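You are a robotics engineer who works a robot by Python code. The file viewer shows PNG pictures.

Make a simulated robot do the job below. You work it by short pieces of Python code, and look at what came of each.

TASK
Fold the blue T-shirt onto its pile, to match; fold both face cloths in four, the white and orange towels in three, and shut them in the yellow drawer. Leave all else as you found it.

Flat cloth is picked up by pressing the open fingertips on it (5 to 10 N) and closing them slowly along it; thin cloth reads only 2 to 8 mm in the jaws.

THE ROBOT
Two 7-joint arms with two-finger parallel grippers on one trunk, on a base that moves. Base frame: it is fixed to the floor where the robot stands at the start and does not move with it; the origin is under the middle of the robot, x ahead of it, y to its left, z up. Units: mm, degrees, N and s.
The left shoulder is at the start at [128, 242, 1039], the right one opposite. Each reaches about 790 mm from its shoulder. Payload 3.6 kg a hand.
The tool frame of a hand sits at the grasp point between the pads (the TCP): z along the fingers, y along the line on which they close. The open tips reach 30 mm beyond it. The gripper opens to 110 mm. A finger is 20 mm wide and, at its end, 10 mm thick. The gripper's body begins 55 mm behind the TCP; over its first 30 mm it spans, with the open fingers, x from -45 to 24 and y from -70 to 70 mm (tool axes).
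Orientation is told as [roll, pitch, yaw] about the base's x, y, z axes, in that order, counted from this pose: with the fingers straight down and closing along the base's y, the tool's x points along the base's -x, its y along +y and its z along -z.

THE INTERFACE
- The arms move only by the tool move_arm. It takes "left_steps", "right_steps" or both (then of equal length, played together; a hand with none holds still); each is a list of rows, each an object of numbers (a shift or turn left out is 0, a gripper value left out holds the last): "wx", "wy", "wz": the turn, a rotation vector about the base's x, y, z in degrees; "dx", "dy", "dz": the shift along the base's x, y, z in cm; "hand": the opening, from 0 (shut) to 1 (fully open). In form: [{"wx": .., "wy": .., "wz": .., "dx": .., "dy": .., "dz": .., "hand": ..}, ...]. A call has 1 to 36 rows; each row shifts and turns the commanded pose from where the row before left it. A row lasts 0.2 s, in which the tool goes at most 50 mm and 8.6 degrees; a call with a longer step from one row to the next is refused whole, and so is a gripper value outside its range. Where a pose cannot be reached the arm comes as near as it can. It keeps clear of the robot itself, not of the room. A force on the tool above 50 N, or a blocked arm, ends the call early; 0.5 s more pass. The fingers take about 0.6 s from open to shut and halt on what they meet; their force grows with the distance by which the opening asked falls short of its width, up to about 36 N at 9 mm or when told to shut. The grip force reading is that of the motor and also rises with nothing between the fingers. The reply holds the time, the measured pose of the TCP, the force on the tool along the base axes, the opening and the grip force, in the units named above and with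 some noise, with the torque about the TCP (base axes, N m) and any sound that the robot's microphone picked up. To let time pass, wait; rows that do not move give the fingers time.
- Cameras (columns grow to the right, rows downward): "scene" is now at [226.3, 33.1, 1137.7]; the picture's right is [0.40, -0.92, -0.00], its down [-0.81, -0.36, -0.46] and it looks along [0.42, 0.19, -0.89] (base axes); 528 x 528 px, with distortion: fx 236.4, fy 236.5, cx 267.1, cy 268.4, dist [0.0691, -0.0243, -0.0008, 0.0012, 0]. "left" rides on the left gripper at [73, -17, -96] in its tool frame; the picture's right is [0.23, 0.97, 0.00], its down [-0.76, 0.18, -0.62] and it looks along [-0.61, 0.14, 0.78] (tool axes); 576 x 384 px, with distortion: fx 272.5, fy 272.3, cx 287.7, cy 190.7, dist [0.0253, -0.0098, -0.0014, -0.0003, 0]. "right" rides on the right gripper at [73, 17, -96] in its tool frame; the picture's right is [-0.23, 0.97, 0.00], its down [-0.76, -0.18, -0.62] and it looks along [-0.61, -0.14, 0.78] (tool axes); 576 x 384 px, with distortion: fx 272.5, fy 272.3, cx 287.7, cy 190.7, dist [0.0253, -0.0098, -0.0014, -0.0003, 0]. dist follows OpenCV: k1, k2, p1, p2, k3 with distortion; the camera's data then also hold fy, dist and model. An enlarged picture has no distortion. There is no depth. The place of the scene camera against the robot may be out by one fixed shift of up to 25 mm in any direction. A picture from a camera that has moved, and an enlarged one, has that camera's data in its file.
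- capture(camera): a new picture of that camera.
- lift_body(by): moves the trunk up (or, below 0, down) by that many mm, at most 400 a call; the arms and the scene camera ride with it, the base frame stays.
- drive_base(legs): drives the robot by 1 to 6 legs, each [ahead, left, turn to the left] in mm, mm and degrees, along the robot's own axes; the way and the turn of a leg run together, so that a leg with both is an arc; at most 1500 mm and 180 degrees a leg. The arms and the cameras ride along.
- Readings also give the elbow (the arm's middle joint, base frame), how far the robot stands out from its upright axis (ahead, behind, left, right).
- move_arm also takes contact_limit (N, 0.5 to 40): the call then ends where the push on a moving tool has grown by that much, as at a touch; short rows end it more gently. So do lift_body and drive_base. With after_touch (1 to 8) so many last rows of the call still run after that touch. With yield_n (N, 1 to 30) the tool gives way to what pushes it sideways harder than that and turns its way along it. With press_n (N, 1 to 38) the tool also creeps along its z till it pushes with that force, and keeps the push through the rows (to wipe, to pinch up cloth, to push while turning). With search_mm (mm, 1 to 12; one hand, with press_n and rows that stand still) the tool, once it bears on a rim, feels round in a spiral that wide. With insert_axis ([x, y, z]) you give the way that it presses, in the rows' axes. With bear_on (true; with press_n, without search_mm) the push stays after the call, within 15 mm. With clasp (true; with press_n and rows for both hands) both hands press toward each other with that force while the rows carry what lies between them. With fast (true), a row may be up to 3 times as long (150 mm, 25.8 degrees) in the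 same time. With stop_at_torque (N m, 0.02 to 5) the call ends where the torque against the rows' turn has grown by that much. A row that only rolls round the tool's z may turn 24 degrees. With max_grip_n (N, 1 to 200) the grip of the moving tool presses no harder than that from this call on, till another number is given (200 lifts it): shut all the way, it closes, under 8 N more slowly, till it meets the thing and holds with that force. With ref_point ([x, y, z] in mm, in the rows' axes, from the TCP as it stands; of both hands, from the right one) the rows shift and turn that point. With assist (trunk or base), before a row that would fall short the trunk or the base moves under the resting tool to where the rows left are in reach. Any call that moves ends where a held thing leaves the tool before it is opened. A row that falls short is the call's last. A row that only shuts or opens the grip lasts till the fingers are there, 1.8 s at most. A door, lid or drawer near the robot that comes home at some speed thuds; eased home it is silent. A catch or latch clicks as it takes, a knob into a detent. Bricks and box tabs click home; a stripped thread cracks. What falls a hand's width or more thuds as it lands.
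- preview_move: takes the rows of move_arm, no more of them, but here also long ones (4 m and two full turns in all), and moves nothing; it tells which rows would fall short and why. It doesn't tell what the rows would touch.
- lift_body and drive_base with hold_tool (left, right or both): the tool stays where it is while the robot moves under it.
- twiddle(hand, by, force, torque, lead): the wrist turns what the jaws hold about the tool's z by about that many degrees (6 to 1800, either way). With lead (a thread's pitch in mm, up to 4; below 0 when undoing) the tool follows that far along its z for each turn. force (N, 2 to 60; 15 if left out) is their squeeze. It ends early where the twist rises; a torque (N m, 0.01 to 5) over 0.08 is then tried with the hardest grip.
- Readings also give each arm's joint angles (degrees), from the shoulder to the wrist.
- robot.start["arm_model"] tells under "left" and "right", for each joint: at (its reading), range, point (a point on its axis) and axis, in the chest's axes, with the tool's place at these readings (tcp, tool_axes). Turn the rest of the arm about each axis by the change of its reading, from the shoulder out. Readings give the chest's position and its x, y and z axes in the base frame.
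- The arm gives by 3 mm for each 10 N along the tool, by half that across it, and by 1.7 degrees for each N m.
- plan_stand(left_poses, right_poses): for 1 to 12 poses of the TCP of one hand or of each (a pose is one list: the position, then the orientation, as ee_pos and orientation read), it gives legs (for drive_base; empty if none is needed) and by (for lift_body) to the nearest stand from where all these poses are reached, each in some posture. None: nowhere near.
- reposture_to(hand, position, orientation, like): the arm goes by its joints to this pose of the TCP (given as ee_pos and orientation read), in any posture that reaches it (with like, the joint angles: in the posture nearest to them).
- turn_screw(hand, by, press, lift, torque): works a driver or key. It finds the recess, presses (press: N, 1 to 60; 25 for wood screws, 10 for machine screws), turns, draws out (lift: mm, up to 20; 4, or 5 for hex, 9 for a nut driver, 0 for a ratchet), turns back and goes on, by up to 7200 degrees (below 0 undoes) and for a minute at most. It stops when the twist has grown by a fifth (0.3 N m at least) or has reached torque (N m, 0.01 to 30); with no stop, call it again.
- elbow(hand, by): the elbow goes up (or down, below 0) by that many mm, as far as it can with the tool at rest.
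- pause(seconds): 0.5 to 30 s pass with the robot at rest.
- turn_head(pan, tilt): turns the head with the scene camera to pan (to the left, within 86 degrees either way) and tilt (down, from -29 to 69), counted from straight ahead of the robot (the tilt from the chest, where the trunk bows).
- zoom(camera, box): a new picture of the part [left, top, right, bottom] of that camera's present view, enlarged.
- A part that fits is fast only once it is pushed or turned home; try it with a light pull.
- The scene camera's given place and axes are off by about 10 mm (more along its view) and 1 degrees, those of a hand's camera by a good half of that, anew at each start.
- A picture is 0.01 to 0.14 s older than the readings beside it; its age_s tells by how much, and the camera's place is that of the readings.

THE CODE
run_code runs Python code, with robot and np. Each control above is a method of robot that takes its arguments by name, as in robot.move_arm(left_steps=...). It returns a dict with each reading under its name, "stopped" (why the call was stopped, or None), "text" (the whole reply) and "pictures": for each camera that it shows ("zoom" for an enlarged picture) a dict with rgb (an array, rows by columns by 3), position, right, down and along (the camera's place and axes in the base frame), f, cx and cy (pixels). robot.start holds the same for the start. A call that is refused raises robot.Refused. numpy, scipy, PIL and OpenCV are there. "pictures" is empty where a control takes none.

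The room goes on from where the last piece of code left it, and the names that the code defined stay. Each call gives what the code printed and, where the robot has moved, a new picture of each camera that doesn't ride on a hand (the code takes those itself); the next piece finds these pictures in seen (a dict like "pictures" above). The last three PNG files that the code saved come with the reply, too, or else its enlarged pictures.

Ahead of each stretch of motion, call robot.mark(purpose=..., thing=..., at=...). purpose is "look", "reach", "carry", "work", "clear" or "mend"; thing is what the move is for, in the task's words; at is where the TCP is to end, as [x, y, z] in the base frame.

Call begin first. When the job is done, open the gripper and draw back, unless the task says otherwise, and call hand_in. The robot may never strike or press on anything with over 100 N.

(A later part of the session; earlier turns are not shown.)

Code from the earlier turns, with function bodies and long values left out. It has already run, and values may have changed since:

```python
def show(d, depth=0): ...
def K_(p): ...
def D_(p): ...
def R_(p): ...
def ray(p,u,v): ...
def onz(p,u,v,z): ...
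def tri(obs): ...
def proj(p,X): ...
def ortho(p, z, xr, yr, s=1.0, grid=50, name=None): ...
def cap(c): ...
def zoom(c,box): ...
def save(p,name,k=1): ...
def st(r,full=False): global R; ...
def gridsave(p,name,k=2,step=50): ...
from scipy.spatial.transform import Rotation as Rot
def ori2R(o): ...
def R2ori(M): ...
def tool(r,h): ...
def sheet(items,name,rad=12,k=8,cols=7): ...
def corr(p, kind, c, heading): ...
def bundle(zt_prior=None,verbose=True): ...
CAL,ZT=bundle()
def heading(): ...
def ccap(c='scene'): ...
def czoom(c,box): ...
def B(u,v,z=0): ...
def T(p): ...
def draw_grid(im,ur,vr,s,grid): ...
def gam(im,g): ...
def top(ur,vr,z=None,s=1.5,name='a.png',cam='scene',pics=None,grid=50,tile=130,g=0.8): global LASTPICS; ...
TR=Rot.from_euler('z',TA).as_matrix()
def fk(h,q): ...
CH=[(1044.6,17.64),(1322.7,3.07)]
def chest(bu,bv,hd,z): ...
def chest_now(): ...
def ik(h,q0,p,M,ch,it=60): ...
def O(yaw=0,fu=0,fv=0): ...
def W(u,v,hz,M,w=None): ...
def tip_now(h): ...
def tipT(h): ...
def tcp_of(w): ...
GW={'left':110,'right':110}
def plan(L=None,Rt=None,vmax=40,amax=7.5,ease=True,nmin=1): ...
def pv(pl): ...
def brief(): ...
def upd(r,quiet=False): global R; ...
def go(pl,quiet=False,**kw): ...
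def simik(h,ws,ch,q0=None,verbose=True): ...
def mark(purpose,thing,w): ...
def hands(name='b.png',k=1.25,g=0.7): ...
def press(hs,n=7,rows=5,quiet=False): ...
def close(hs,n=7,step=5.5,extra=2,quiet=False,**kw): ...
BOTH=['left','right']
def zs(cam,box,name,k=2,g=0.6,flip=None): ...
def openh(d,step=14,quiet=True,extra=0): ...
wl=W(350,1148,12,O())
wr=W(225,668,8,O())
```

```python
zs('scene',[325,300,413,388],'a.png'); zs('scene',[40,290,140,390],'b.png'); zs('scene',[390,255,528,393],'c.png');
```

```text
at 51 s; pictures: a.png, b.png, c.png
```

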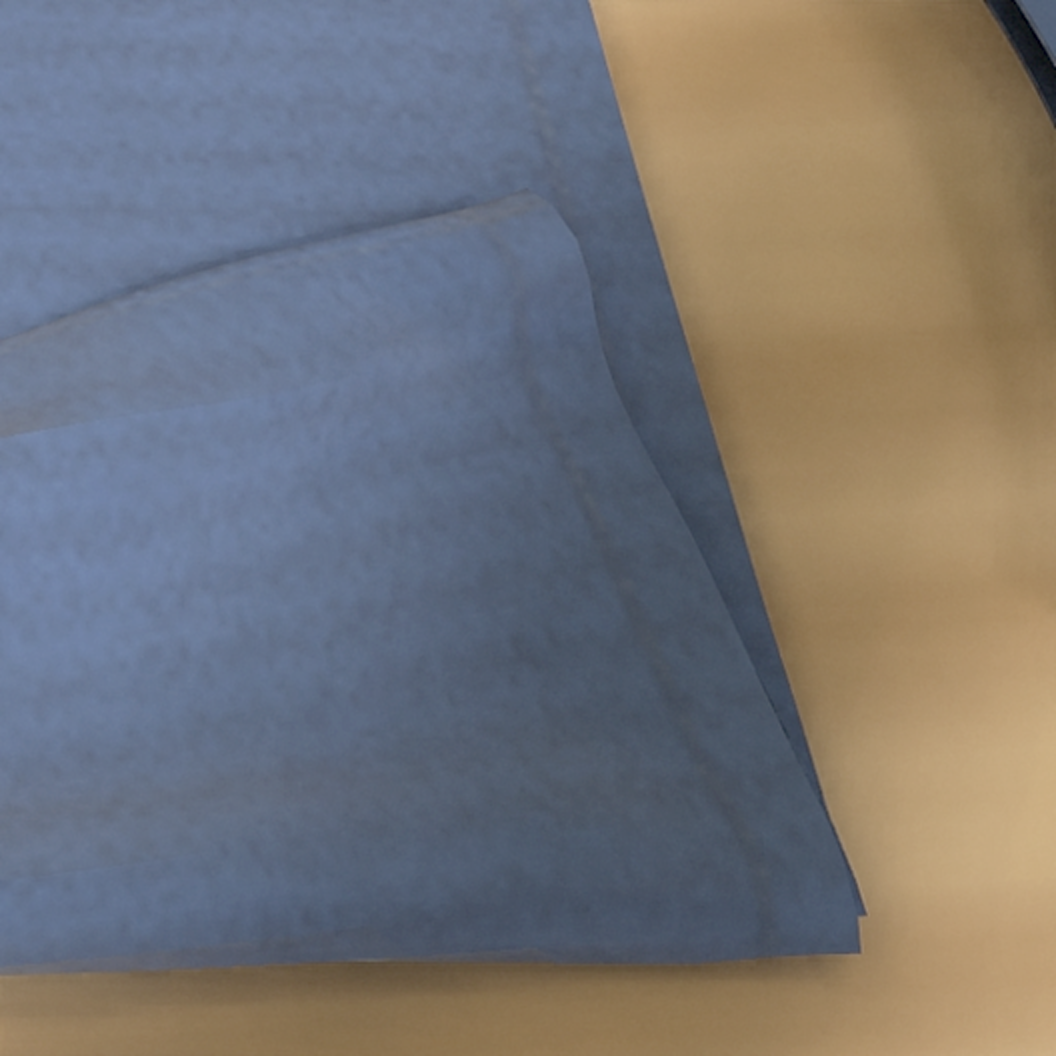

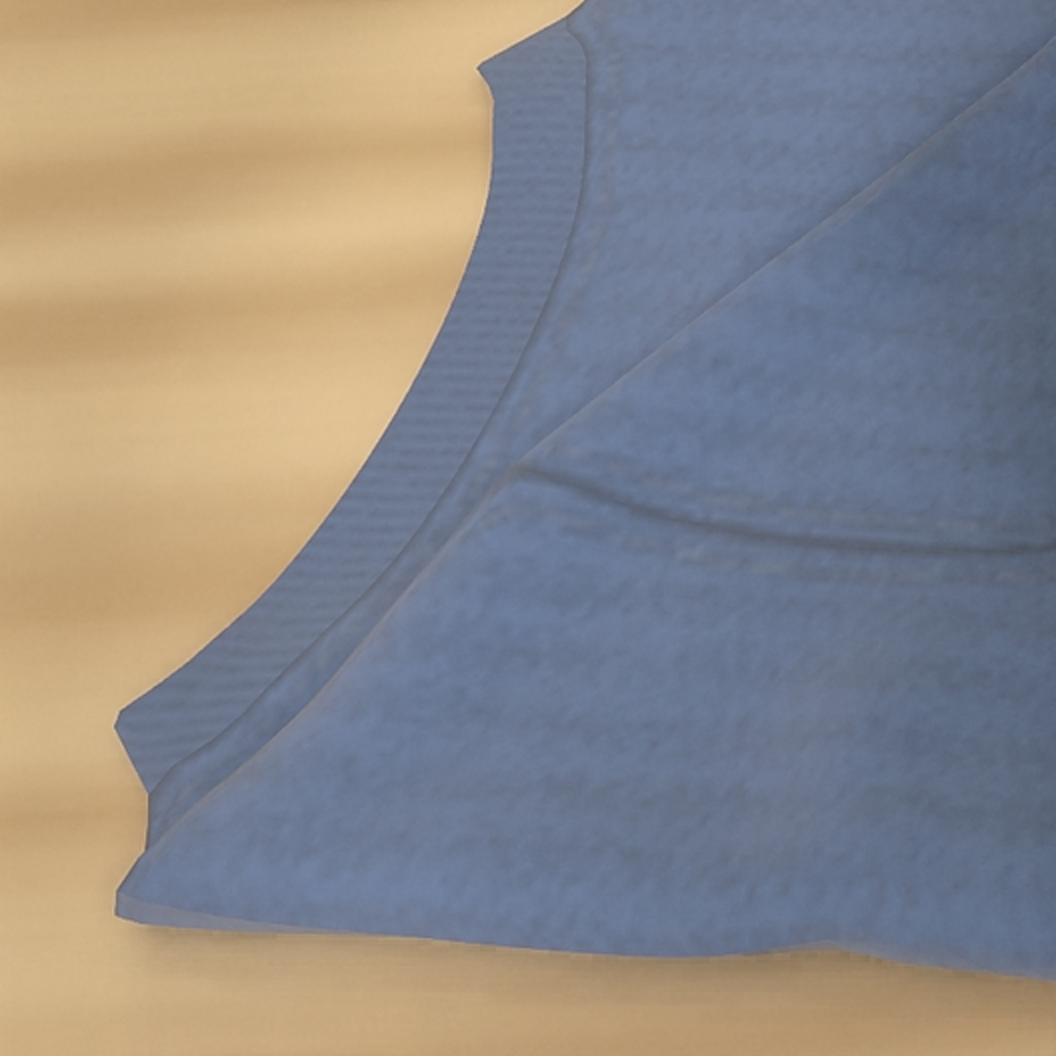

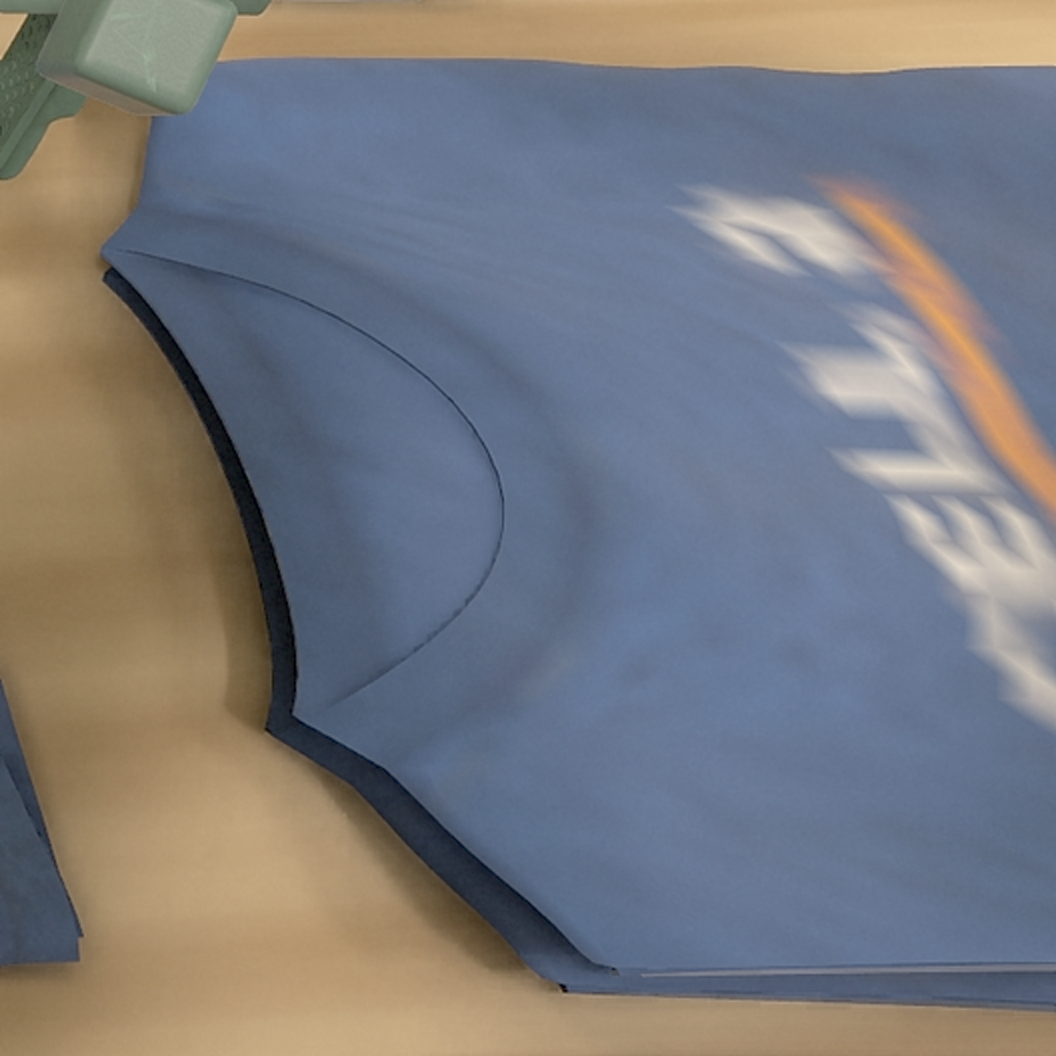

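```python
wl=W(549,1150,22,O(0,27),44); wr=W(412,654,16,O(-90),34)
ch=chest(-221,875,0,1115)
simik('left',[W(450,1150,60,O(0,15)),wl,W(549,1150,8,O(0,27)),W(362,1150,120,O(0,35)),W(247,1150,26,O(0,45))],ch)
simik('right',[W(350,660,60,O(-45)),wr,W(365,654,30,O(-90,20)),W(322,654,16,O(-90,45))],ch)
```

```text
l [ 450. 1150.  861.] err 0.0 0.0 q [  88.   37.  -71.   73.   98. -100.   64.] elb [ 137. 1283. 1053.] d 518.0
l [ 549. 1150.  823.] err 0.0 0.0 q [ 85.  22. -65.  43.  79. -75.  40.] elb [ 166. 1209. 1033.] d 580.0
l [ 549. 1150.  809.] err 0.0 0.0 q [ 84.  21. -66.  41.  78. -73.  39.] elb [ 166. 1205. 1027.] d 583.0
l [ 362. 1150.  921.] err 0.0 0.0 q [  73.   56.  -56.  118.   83. -101.   84.] elb [  53. 1363. 1031.] d 360.0
l [ 247. 1150.  827.] err 0.1 0.0 q [ 47.  72. -63. 142.  40. -85. 101.] elb [ -43. 1404. 1016.] d 252.0
r [350. 660. 861.] err 0.0 0.0 q [  96.   38.  -86.   87. -130.  109. -121.] elb [ 139.  462. 1084.] d 474.0
r [412. 654. 817.] err 0.0 0.0 q [  90.   28.  -81.   64. -135.  107.  -89.] elb [ 160.  512. 1052.] d 540.0
r [365. 654. 831.] err 0.0 0.0 q [  92.   46.  -89.  103. -142.   89.  -56.] elb [ 110.  429. 1066.] d 419.0
r [322. 654. 817.] err 37.2 15.2 q [ 123.   38. -145.  127. -162.   69.   12.] elb [ 125.  454. 1180.] d 319.0
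at 51 s; pictures: none, as the robot has not moved
```

```python
mark("reach","blue T-shirt, far sleeve and far hem corner",wl)
upd(robot.lift_body(by=-80,hold_tool='both'))
def addCH():
    C=np.array(R['chest axes']); CH.append((R['chest position'][2],float(np.degrees(np.arccos(min(1,C[2][2])))))); print(CH[-1],R['stands out'])
addCH()
pl=plan([W(480,1150,65,O(0,17)),wl],[W(370,660,60,O(-55)),wr]); pv(pl)
go(pl)
HP=hands()
a=top((470,630),(1060,1240),s=4,pics=[HP[0]],name='a.png',grid=20)
a=top((340,500),(570,750),s=4,pics=[HP[1]],name='c.png',grid=20)
```

```text
t=52.5 stop=None base=[-221.  875.] hd=0.0 chestz=1125.4
 l: tip=[ 390.8 1149.8   80.6] o=[-0.1 -5.1  0. ] F=[0.0, -0.1, -0.1] w=45.8 g=0.0 q=[91, 42, -75, 80, 113, -111, 73]
 r: tip=[290.1 671.9  80.5] o=[-0.1  0.   0.1] F=[-0.1, -0.1, 0.1] w=46.2 g=0.0 q=[108, 43, -101, 104, -118, 99, -150]
(1125.4, 12.01311063331163) [640.0, 310.0, 500.0, 500.0]
rows 14 every row is in reach
t=55.9 stop=None base=[-221.  875.] hd=0.0 chestz=1125.3
 l: tip=[ 548.5 1151.    21. ] o=[ -0.1 -26.9   0. ] F=[0.1, -0.1, 0.3] w=45.8 g=0.1 q=[85, 22, -69, 41, 81, -72, 39]
 r: tip=[412.  654.6  14.4] o=[  0.1   0.1 -90.3] F=[-0.2, -0.2, 0.1] w=33.9 g=0.0 q=[94, 28, -93, 63, -122, 97, -84]
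  >> left joints allow a turn about the tool's z of: [210.0, -130.0]
  >> right joints allow a turn about the tool's z of: [270.0, -90.0]
at 56 s; pictures: scene, b.png, a.png, c.png
```

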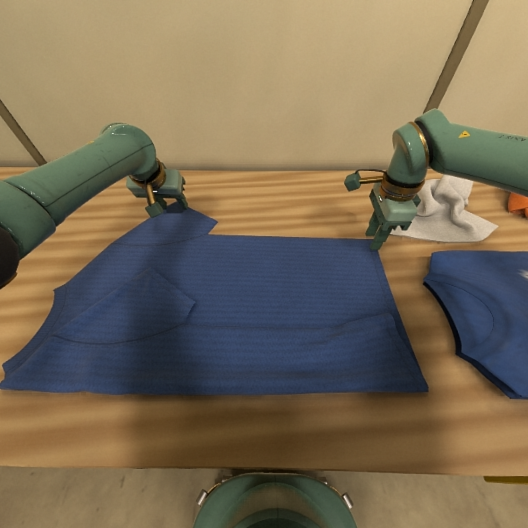

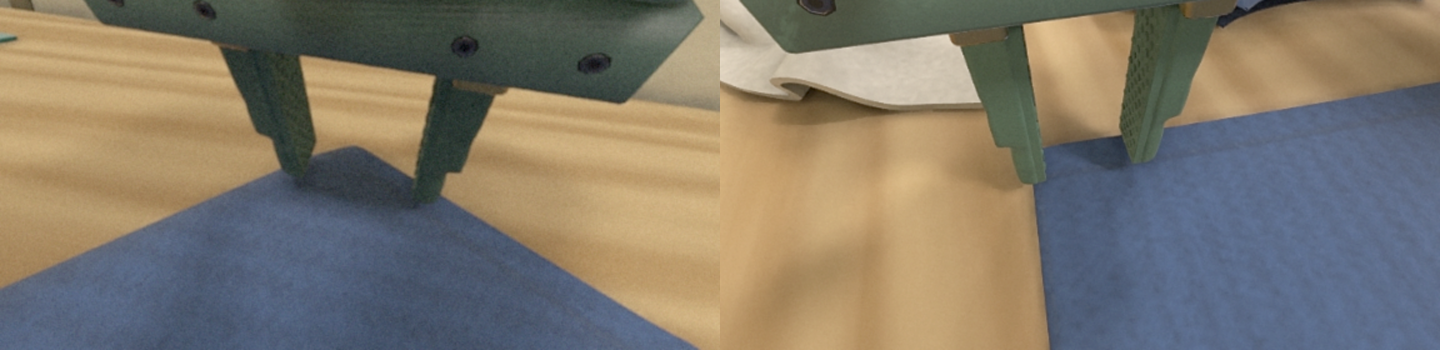

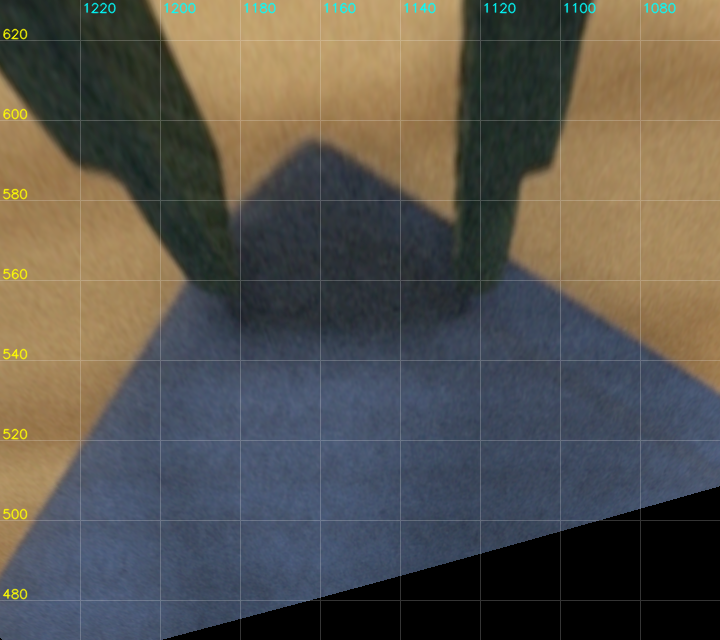

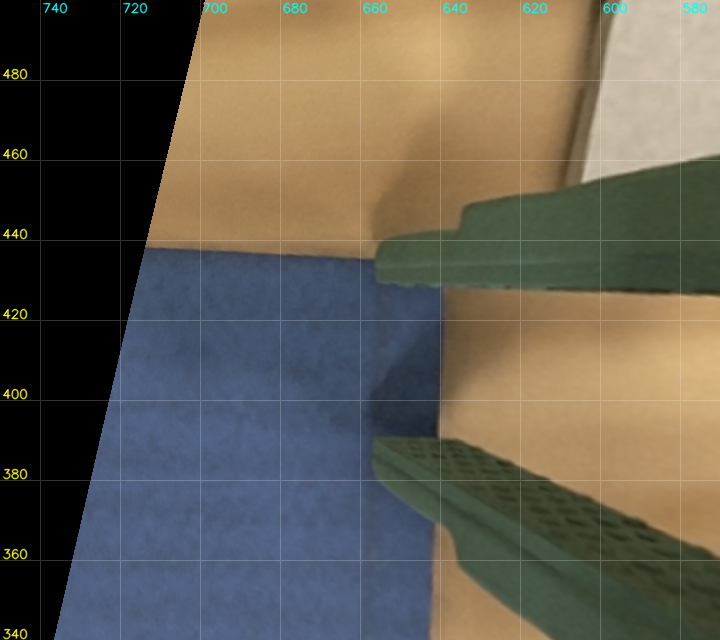

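```python
def close(hs,n=7,step=5.5,shift={},quiet=False,**kw):
    N=int(np.ceil(max(GW[h] for h in hs)/step)); a={}
    for h in hs:
        d=TR@np.r_[shift.get(h,(0,0)),0]/10/N
        a[h+'_steps']=[{'hand':float(GW[h]*(1-(i+1)/N)/110),'dx':float(d[0]),'dy':float(d[1])} for i in range(N)]+[{'hand':0.0}]
    for h in hs: GW[h]=0
    r=upd(robot.move_arm(**a,press_n=n,**kw),quiet)
    if r['stopped'] or any(r[h+'_grasp_force']<25 for h in hs):
        r=upd(robot.move_arm(**{h+'_steps':[{'hand':0.0}] for h in hs}),quiet)
    return r
GW['left']=45.8
go(plan([W(548,1152,15,O(0,27))],[W(410,655,6,O(-90))]),quiet=True)
press(BOTH)
close(BOTH,shift={'right':(-14,0),'left':(0,-6)})
HP=hands()
top((-20,620),(560,1420),s=1.3,name='c.png');
```

```text
t=57.9 stop=None base=[-221.  875.] hd=0.0 chestz=1125.6
 l: tip=[ 551.  1151.5   11.8] o=[ -0.2 -27.    0.2] F=[-1.5, -0.5, 7.0] w=42.7 g=0.0 q=[85, 20, -69, 36, 80, -70, 36]
 r: tip=[409.9 654.3   0. ] o=[  0.1   0.1 -89.8] F=[0.2, -0.6, 7.5] w=33.9 g=0.0 q=[93, 28, -93, 62, -122, 95, -84]
  >> left joints allow a turn about the tool's z of: [200.0, -140.0]
  >> right joints allow a turn about the tool's z of: [270.0, -90.0]
t=60.2 stop=None base=[-221.  875.] hd=0.0 chestz=1125.5
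 l: tip=[ 552.3 1146.4   11.5] o=[ -0.  -27.3   0.2] F=[-1.5, 0.8, 6.9] w=3.1 g=36.3 q=[85, 19, -69, 36, 80, -70, 36]
 r: tip=[3.965e+02 6.546e+02 3.000e-01] o=[  0.6   0.2 -89.7] F=[1.7, 0.3, 6.6] w=4.2 g=26.5 q=[93, 30, -93, 69, -123, 95, -80]
  >> left joints allow a turn about the tool's z of: [210.0, -140.0]
  >> right joints allow a turn about the tool's z of: [270.0, -90.0]
at 60 s; pictures: scene, b.png, c.png
```

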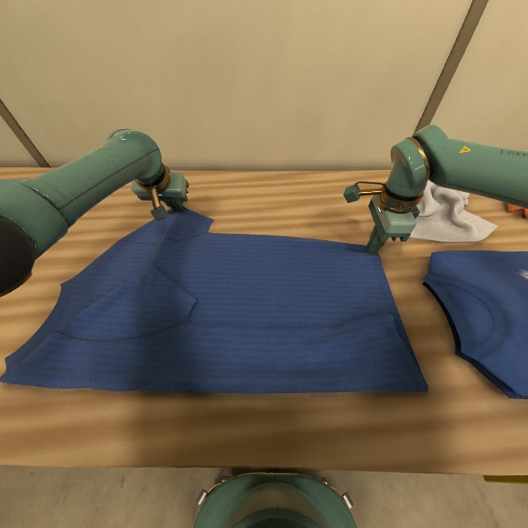

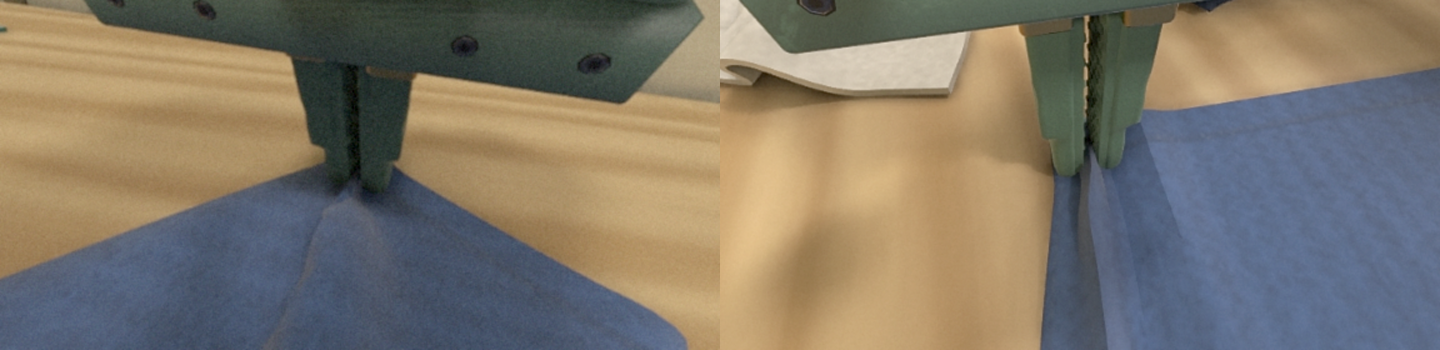

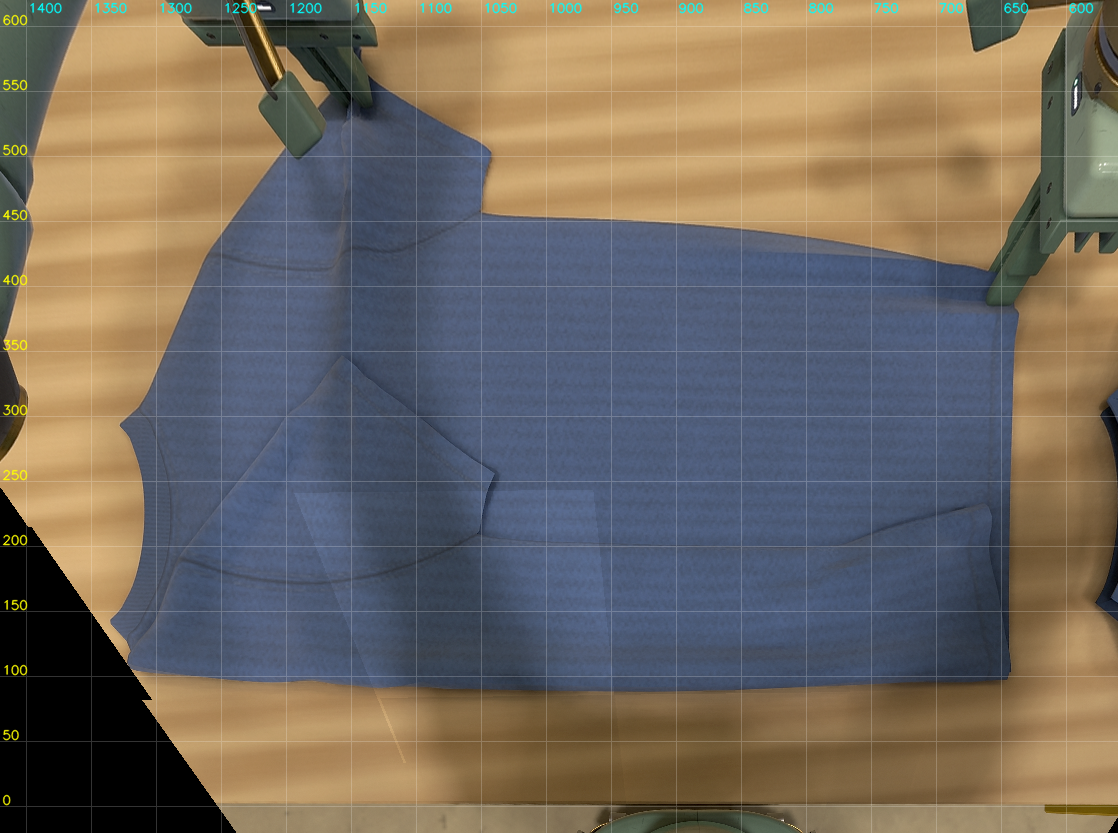

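```python
wl=W(258,1140,28,O(0,42)); wr=W(326,657,15,O(-90,33))
mark("work","blue T-shirt: fold the far side in",wl)
pl=plan([W(480,1142,82,O(0,30)),W(375,1140,120,O(0,35)),W(305,1140,82,O(0,39)),wl],[W(388,655,20,O(-90,7)),W(362,656,34,O(-90,18)),W(340,657,27,O(-90,27)),wr],vmax=30); pv(pl)
go(pl)
HP=hands()
top((-20,620),(560,1420),s=1.3,name='c.png');
```

```text
rows 14 every row is in reach
t=63.7 stop=None base=[-221.  875.] hd=0.0 chestz=1126.0
 l: tip=[ 257.6 1139.1   24.6] o=[  0.2 -41.4  -0.4] F=[0.7, -0.4, 1.1] w=3.1 g=36.4 q=[61, 69, -77, 138, 46, -85, 102]
 r: tip=[325.6 656.7  10.7] o=[ 32.3   0.1 -90.3] F=[-0.3, 1.2, 0.9] w=4.2 g=26.4 q=[86, 52, -95, 119, -164, 83, -36]
  >> left joints allow a turn about the tool's z of: [300.0, -140.0]
  >> right joints allow a turn about the tool's z of: [210.0, -170.0]
at 64 s; pictures: scene, b.png, c.png
```

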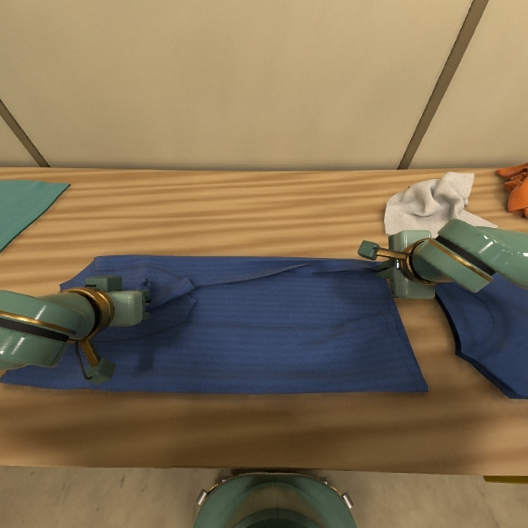

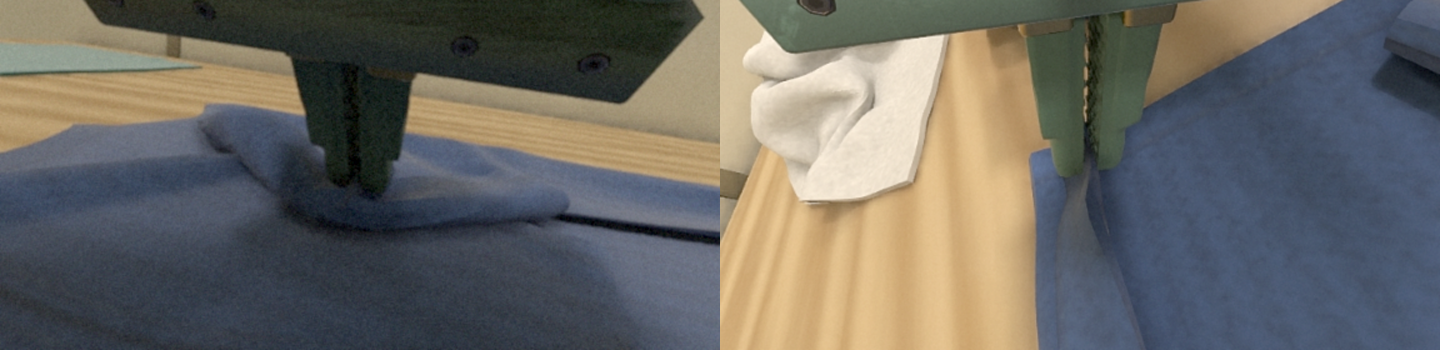

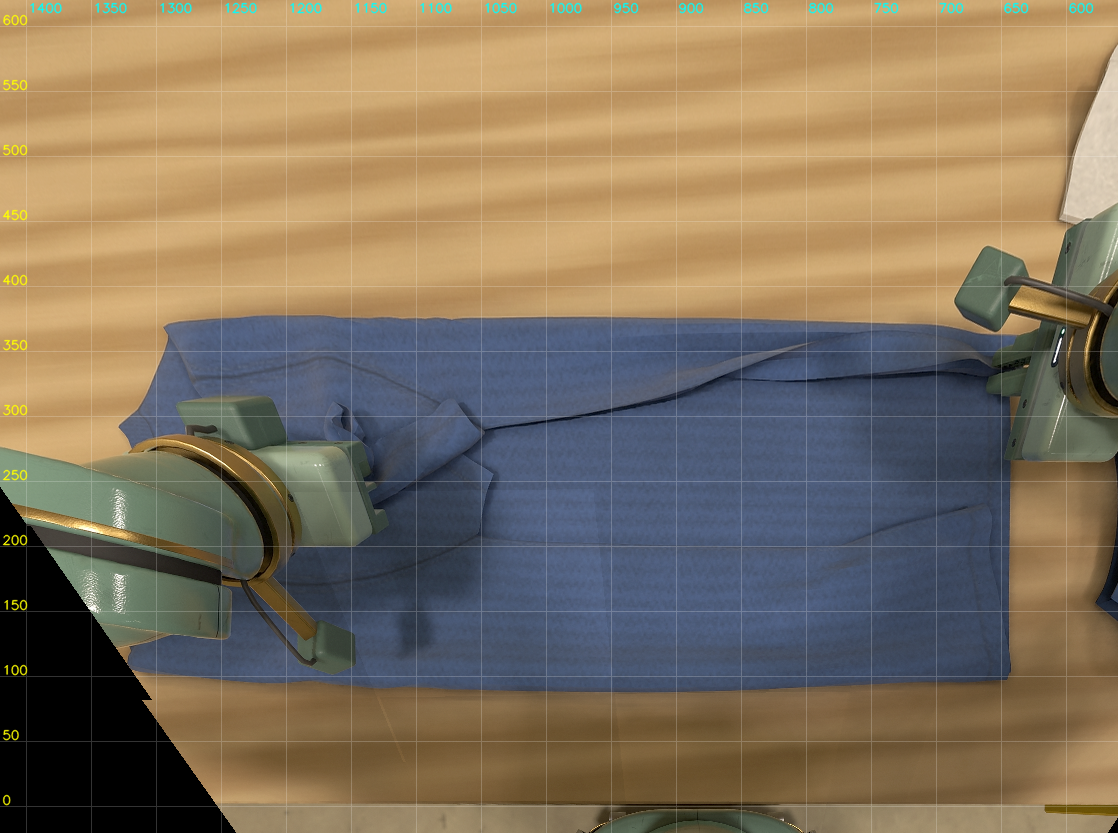

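```python
go(plan([W(252,1139,28,O(0,41))],[W(306,657,15,O(-90,30))]),quiet=True)
wl=W(325,1135,70,O(0,0),56); wr=W(345,680,60,O(-20,0),30)
mark("clear","blue T-shirt",wl)
openh({'left':36,'right':20})
pl=plan([W(240,1139,62,O(0,34)),W(280,1137,85,O(0,15)),wl],[W(292,657,45,O(-88,24)),W(315,668,68,O(-55,10)),wr]); pv(pl)
go(pl)
HP=hands()
top((-20,620),(560,1420),s=1.3,name='c.png'); zs('scene',[20,200,420,420],'a.png',k=2.5);
```

```text
rows 12 every row is in reach
t=78.6 stop=None base=[-221.  875.] hd=0.0 chestz=1125.8
 l: tip=[ 325.7 1134.9   70.2] o=[-0.2 -0.1 -0. ] F=[-0.1, 0.0, 0.5] w=56.3 g=0.0 q=[88, 47, -76, 94, 120, -116, 84]
 r: tip=[345.3 680.4  59.9] o=[ -0.1   0.2 -20. ] F=[0.2, 0.0, 0.1] w=29.7 g=0.1 q=[105, 35, -103, 88, -115, 95, -137]
  >> left joints allow a turn about the tool's z of: [280.0, -90.0]
  >> right joints allow a turn about the tool's z of: [330.0, -30.0]
at 79 s; pictures: scene, b.png, c.png, a.png
```

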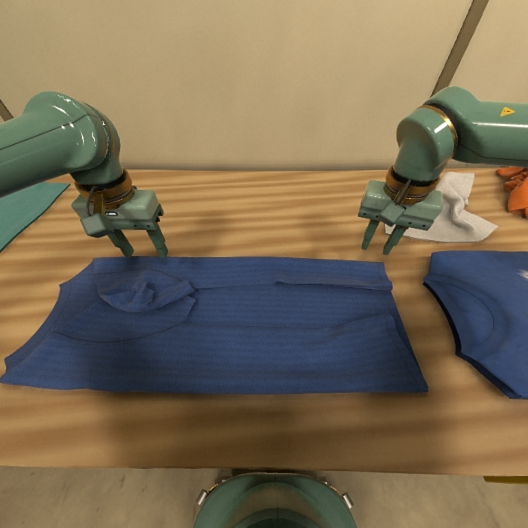

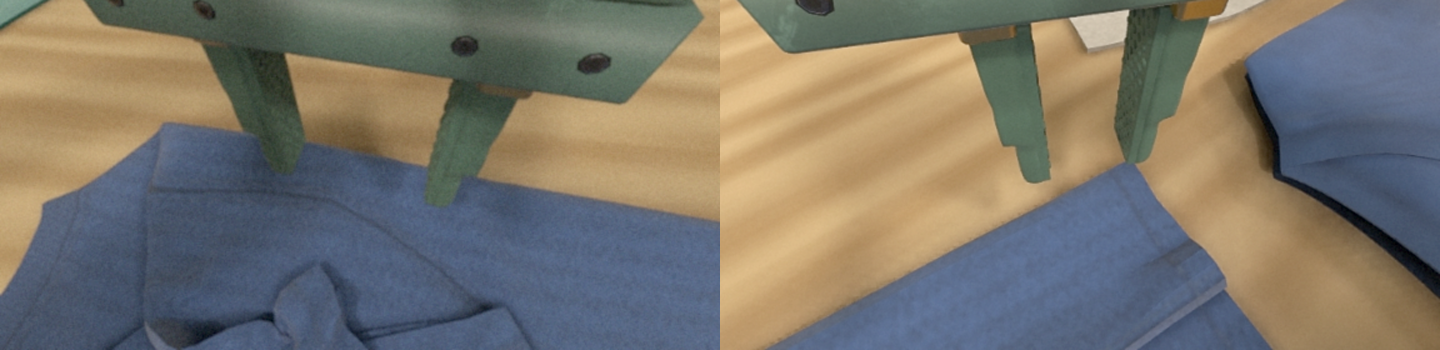

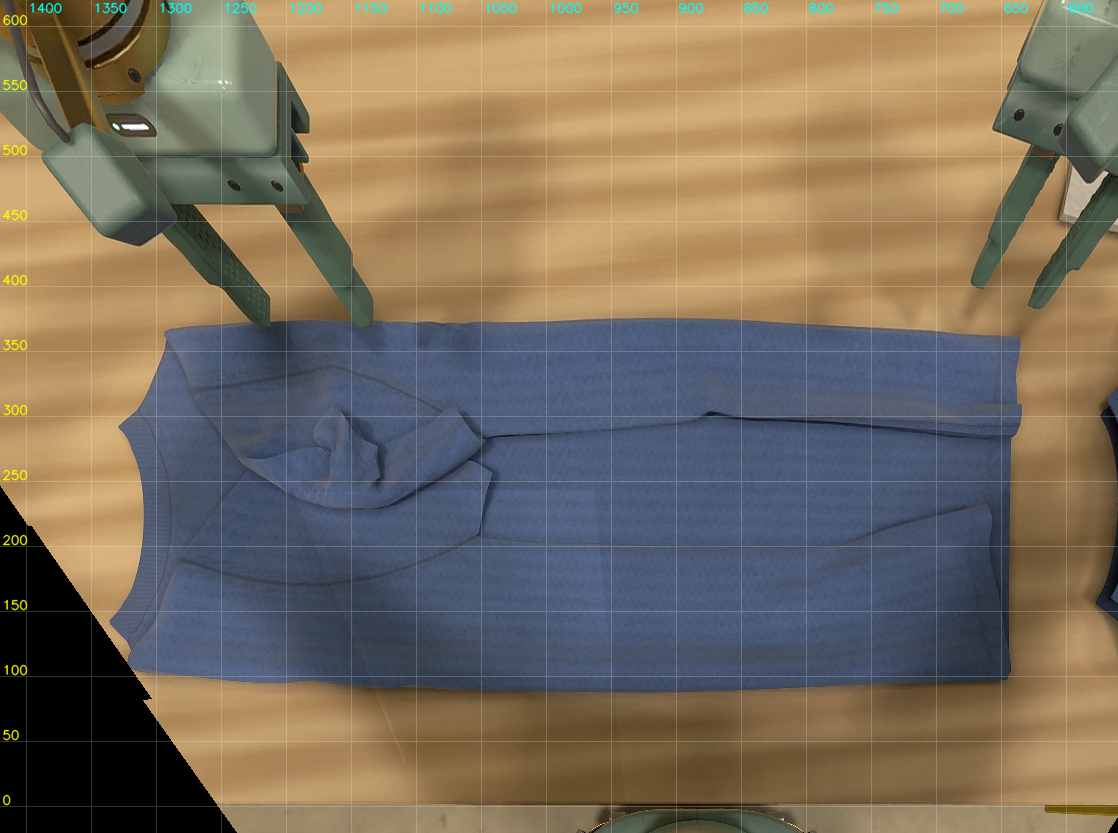

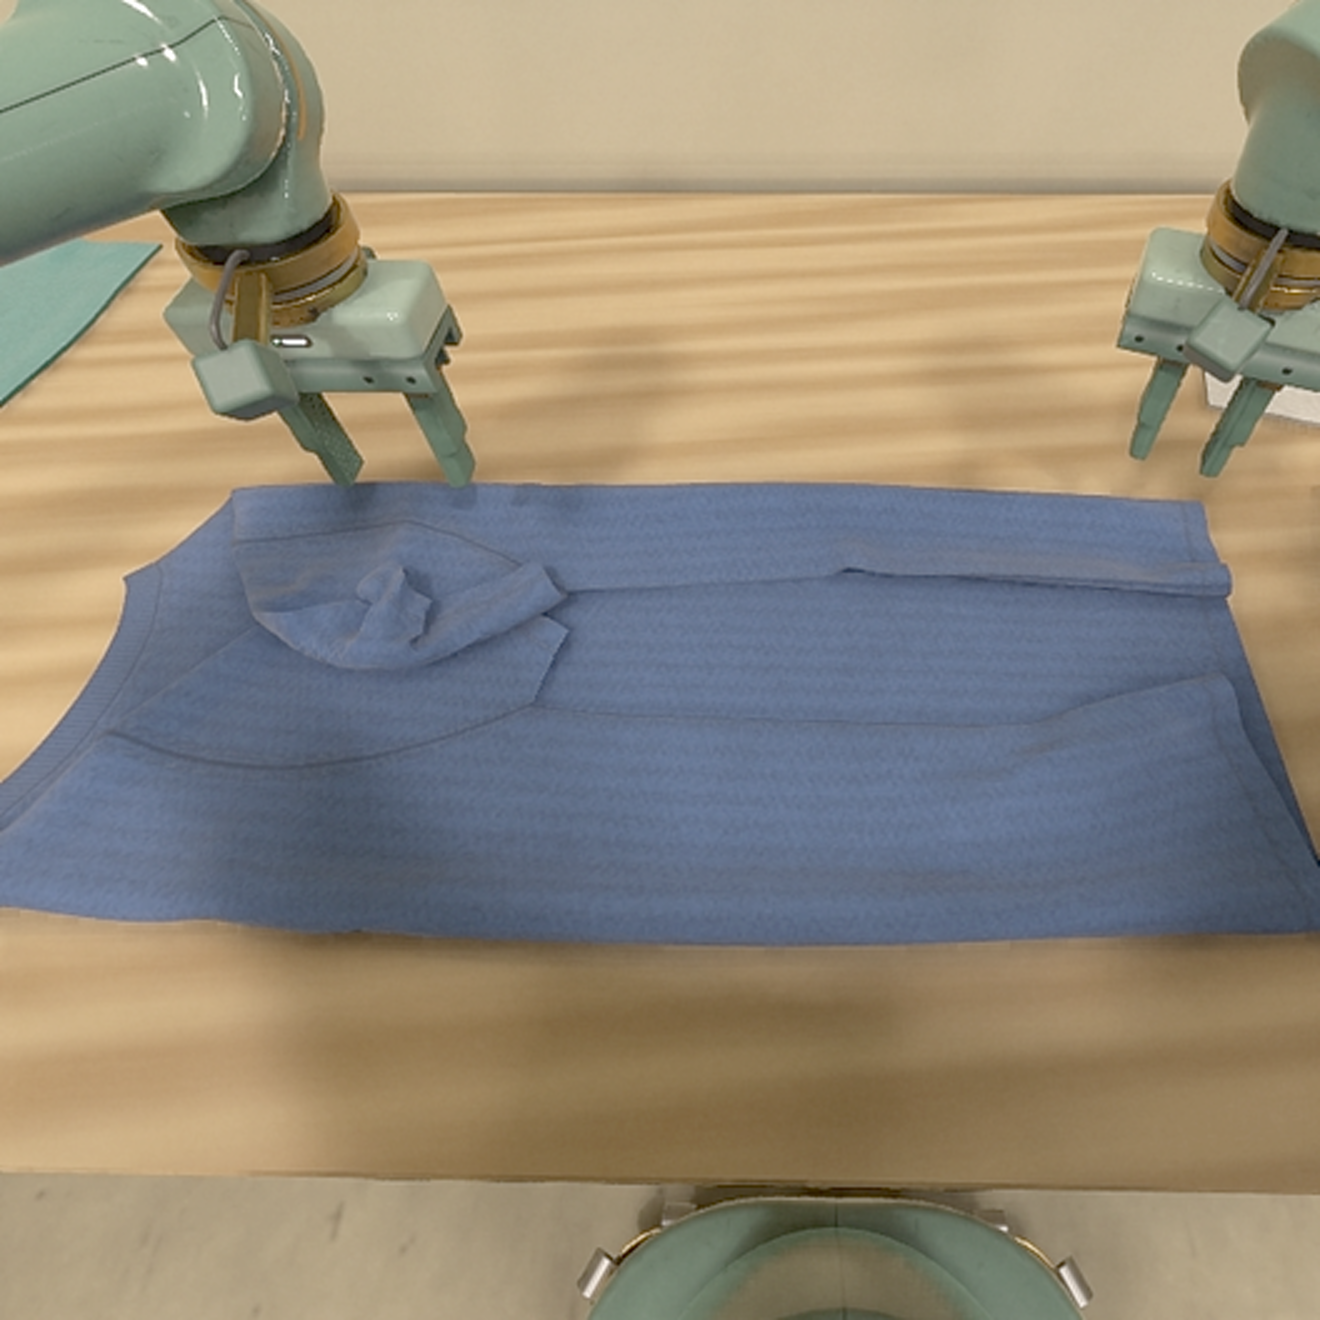

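```python
wl=W(140,1142,16,O(0,-5)); wr=W(245,688,8,O())
mark("work","blue T-shirt: stroke the far cuff and edge flat",wl)
pl=plan([W(328,1140,40,O(),64),W(326,1140,16,O()),W(300,1140,16,O()),wl,W(125,1135,60,O(0,-5))],[W(337,688,35,O(-5),46),W(333,688,8,O()),W(318,688,8,O()),wr,W(232,688,55,O())],vmax=22); pv(pl)
go(pl)
top((-20,620),(560,1420),s=1.3,name='c.png'); zs('scene',[20,200,420,420],'a.png',k=2.5);
```

```text
rows 15 every row is in reach
t=82.0 stop=None base=[-221.  875.] hd=0.0 chestz=1125.8
 l: tip=[ 124.7 1134.8   60. ] o=[0.1 4.9 0.1] F=[0.2, 0.0, 0.0] w=64.4 g=0.0 q=[84, 68, -80, 138, 122, -113, 106]
 r: tip=[232.2 686.8  54.7] o=[ 0.  -0.2  0.1] F=[0.3, 0.0, 0.0] w=45.8 g=0.0 q=[107, 46, -105, 117, -120, 93, -136]
  >> left joints allow a turn about the tool's z of: [310.0, -70.0]
  >> right joints allow a turn about the tool's z of: [340.0, -40.0]
at 82 s; pictures: scene, c.png, a.png
```

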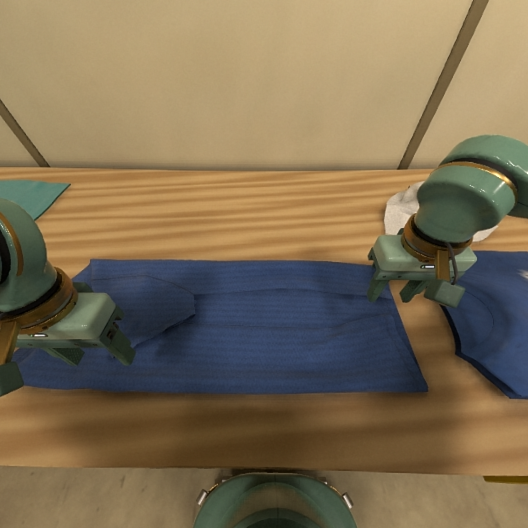

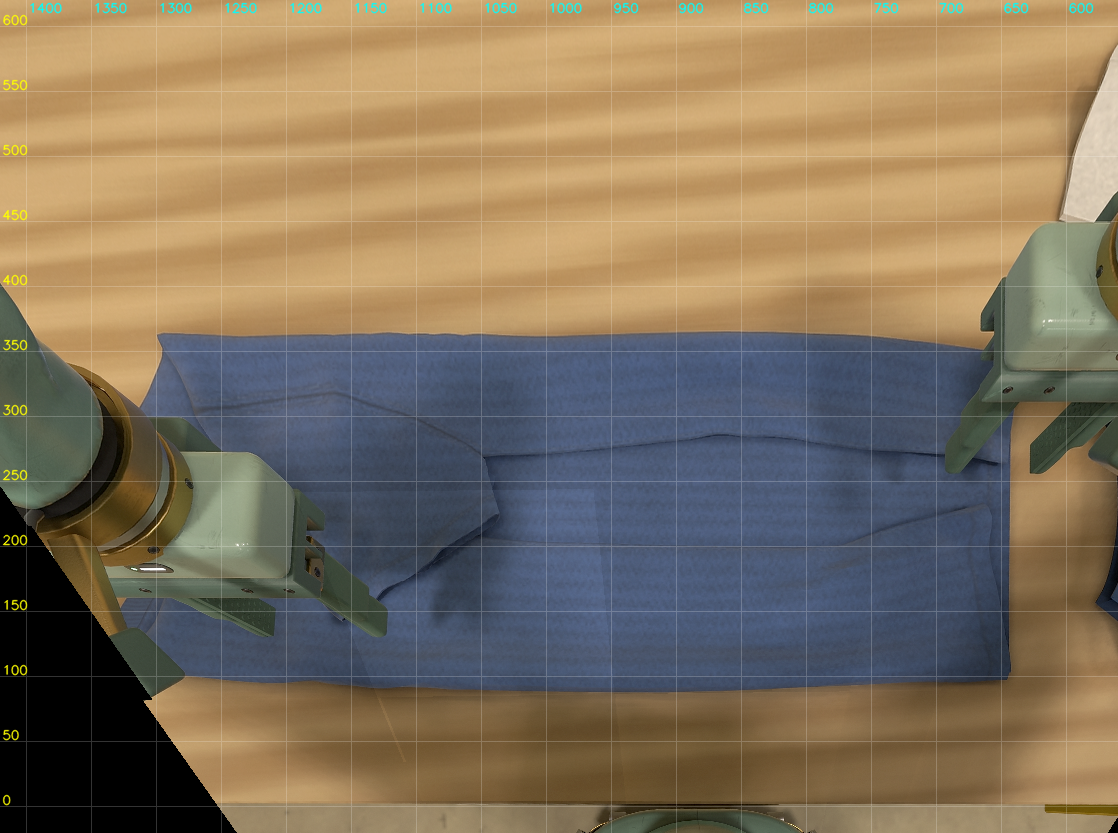

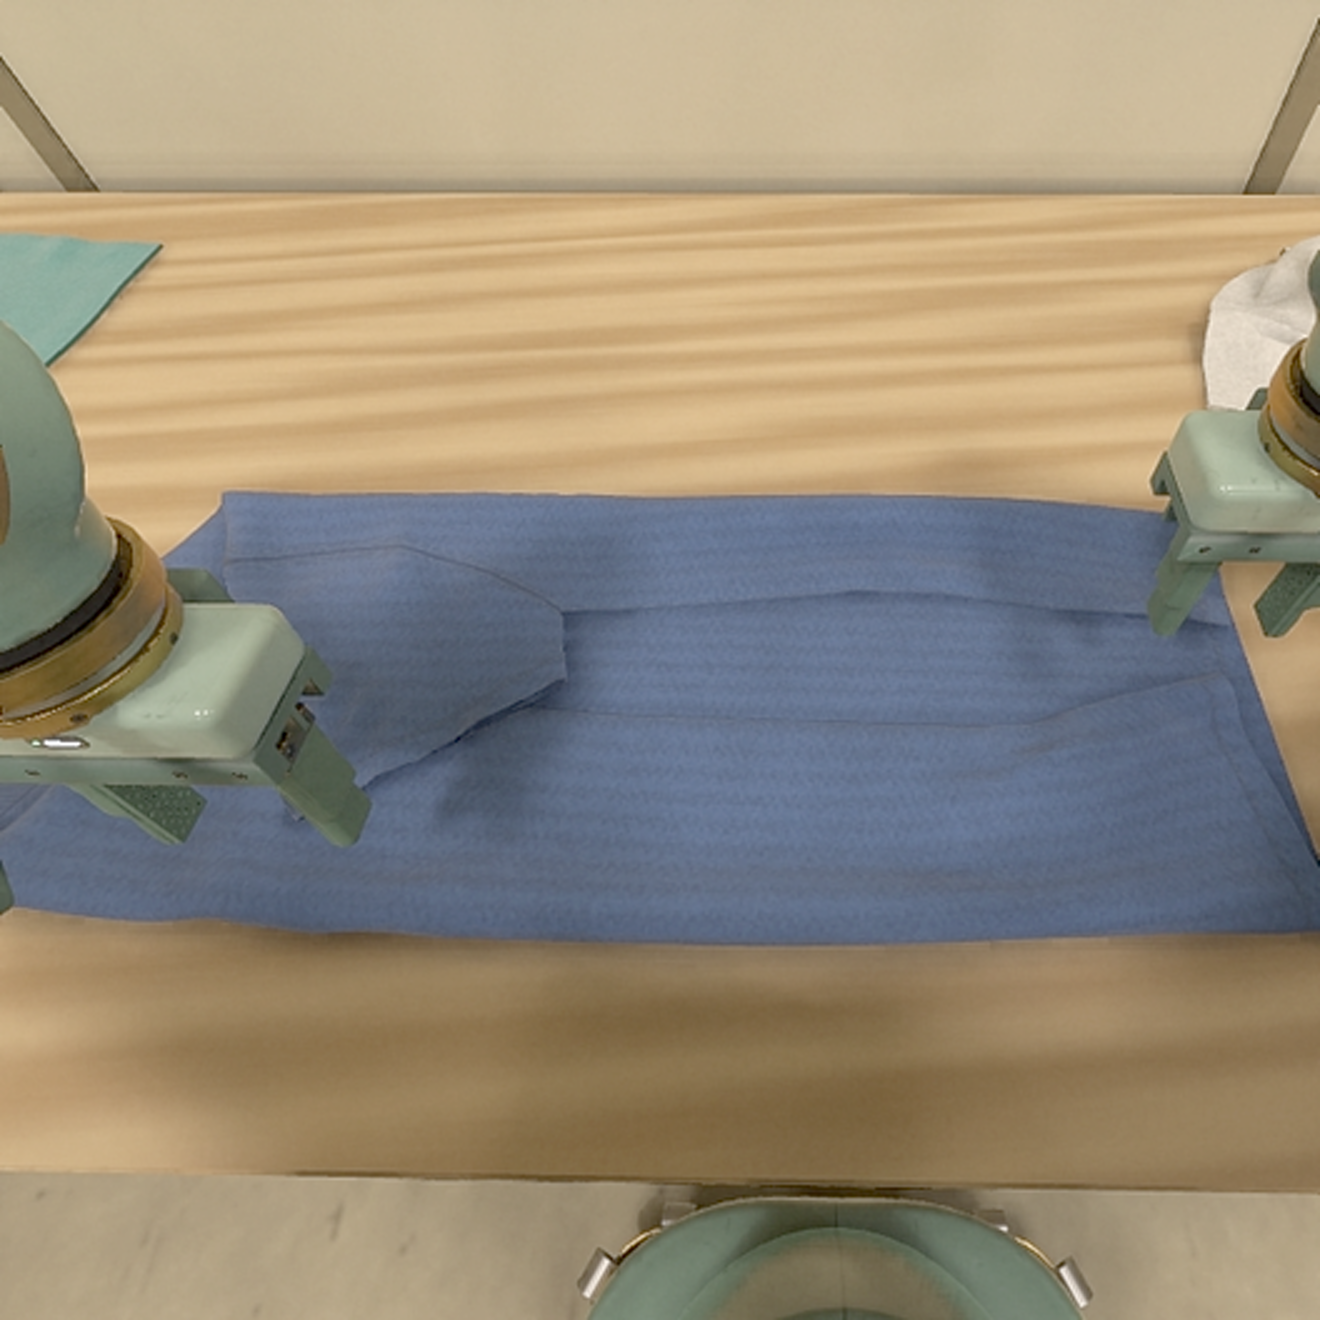

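```python
wl=W(137,676,22,O(),38); wr=W(312,674,20,O(),38)
pl=plan([W(137,900,70,O()),W(137,720,55,O()),wl],[W(280,680,60,O()),W(305,675,50,O()),wr]); pv(pl)
pl2=plan([W(137,900,70,O()),wl,W(137,691,5,O()),W(137,955,265,O()),W(137,675,265,O()),W(137,982,25,O(0,0,-15))],[W(280,680,60,O()),wr,W(312,691,5,O()),W(312,955,265,O()),W(312,675,265,O()),W(312,982,25,O(0,0,-15))],vmax=49,ease=False)
def pvlong(L=None,Rt=None):
    a={}
    for h,ws in(('left',L),('right',Rt)):
        if not ws: continue
        p,M=tool(R,h); rows=[]
        for w in ws:
            q=tcp_of(w); d=(q-p)/10; rv=np.degrees(Rot.from_matrix(w[1]@M.T).as_rotvec())
            rows.append(dict(dx=float(d[0]),dy=float(d[1]),dz=float(d[2]),wx=float(rv[0]),wy=float(rv[1]),wz=float(rv[2]))); p,M=q,w[1]
        a[h+'_steps']=rows
    print(robot.preview_move(**a)['text'])
pvlong([W(137,900,70,O()),wl,W(137,691,5,O()),W(137,955,265,O()),W(137,675,265,O()),W(137,982,25,O(0,0,-15))],[W(280,680,60,O()),wr,W(312,691,5,O()),W(312,955,265,O()),W(312,675,265,O()),W(312,982,25,O(0,0,-15))])
```

```text
rows 13 every row is in reach
right hand would fall short: row 6 (row 6: joint 2 at its end (1 is at the shoulder); short by 23.0 mm and 1.0 degrees; the last pose is in reach with the trunk moved by -150.0 mm; with assist the robot looks for a place from which the rows are in reach)
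at 82 s; pictures: scene
```

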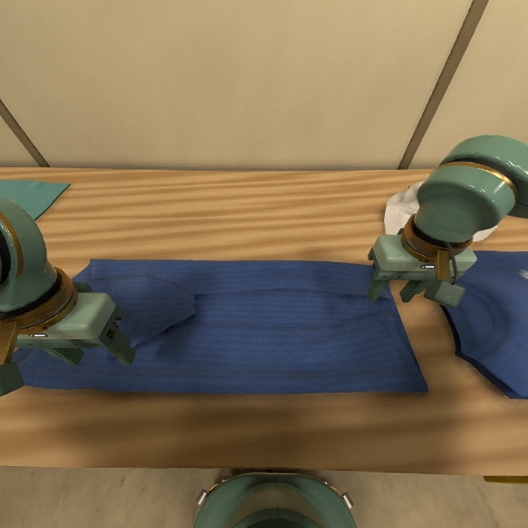

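```python
mark("reach","blue T-shirt, hem corners",wl)
go(pl)
HP=hands()
a=top((70,230),(600,780),s=4,pics=[HP[0]],name='a.png',grid=20,z=ZT+8)
a=top((240,400),(600,780),s=4,pics=[HP[1]],name='c.png',grid=20,z=ZT+5)
```

```text
t=85.1 stop=None base=[-221.  875.] hd=0.0 chestz=1125.1
 l: tip=[136.9 676.1  22.6] o=[0.  0.3 0.2] F=[0.0, -0.1, 0.3] w=37.4 g=0.0 q=[86, -23, -90, 73, 111, -111, 132]
 r: tip=[311.7 674.   20.2] o=[ 0.   0.3 -0. ] F=[0.1, 0.0, 0.2] w=37.8 g=0.1 q=[103, 39, -106, 96, -117, 89, -149]
  >> left joints allow a turn about the tool's z of: [300.0, -40.0]
  >> right joints allow a turn about the tool's z of: [350.0, -20.0]
at 85 s; pictures: scene, b.png, a.png, c.png
```

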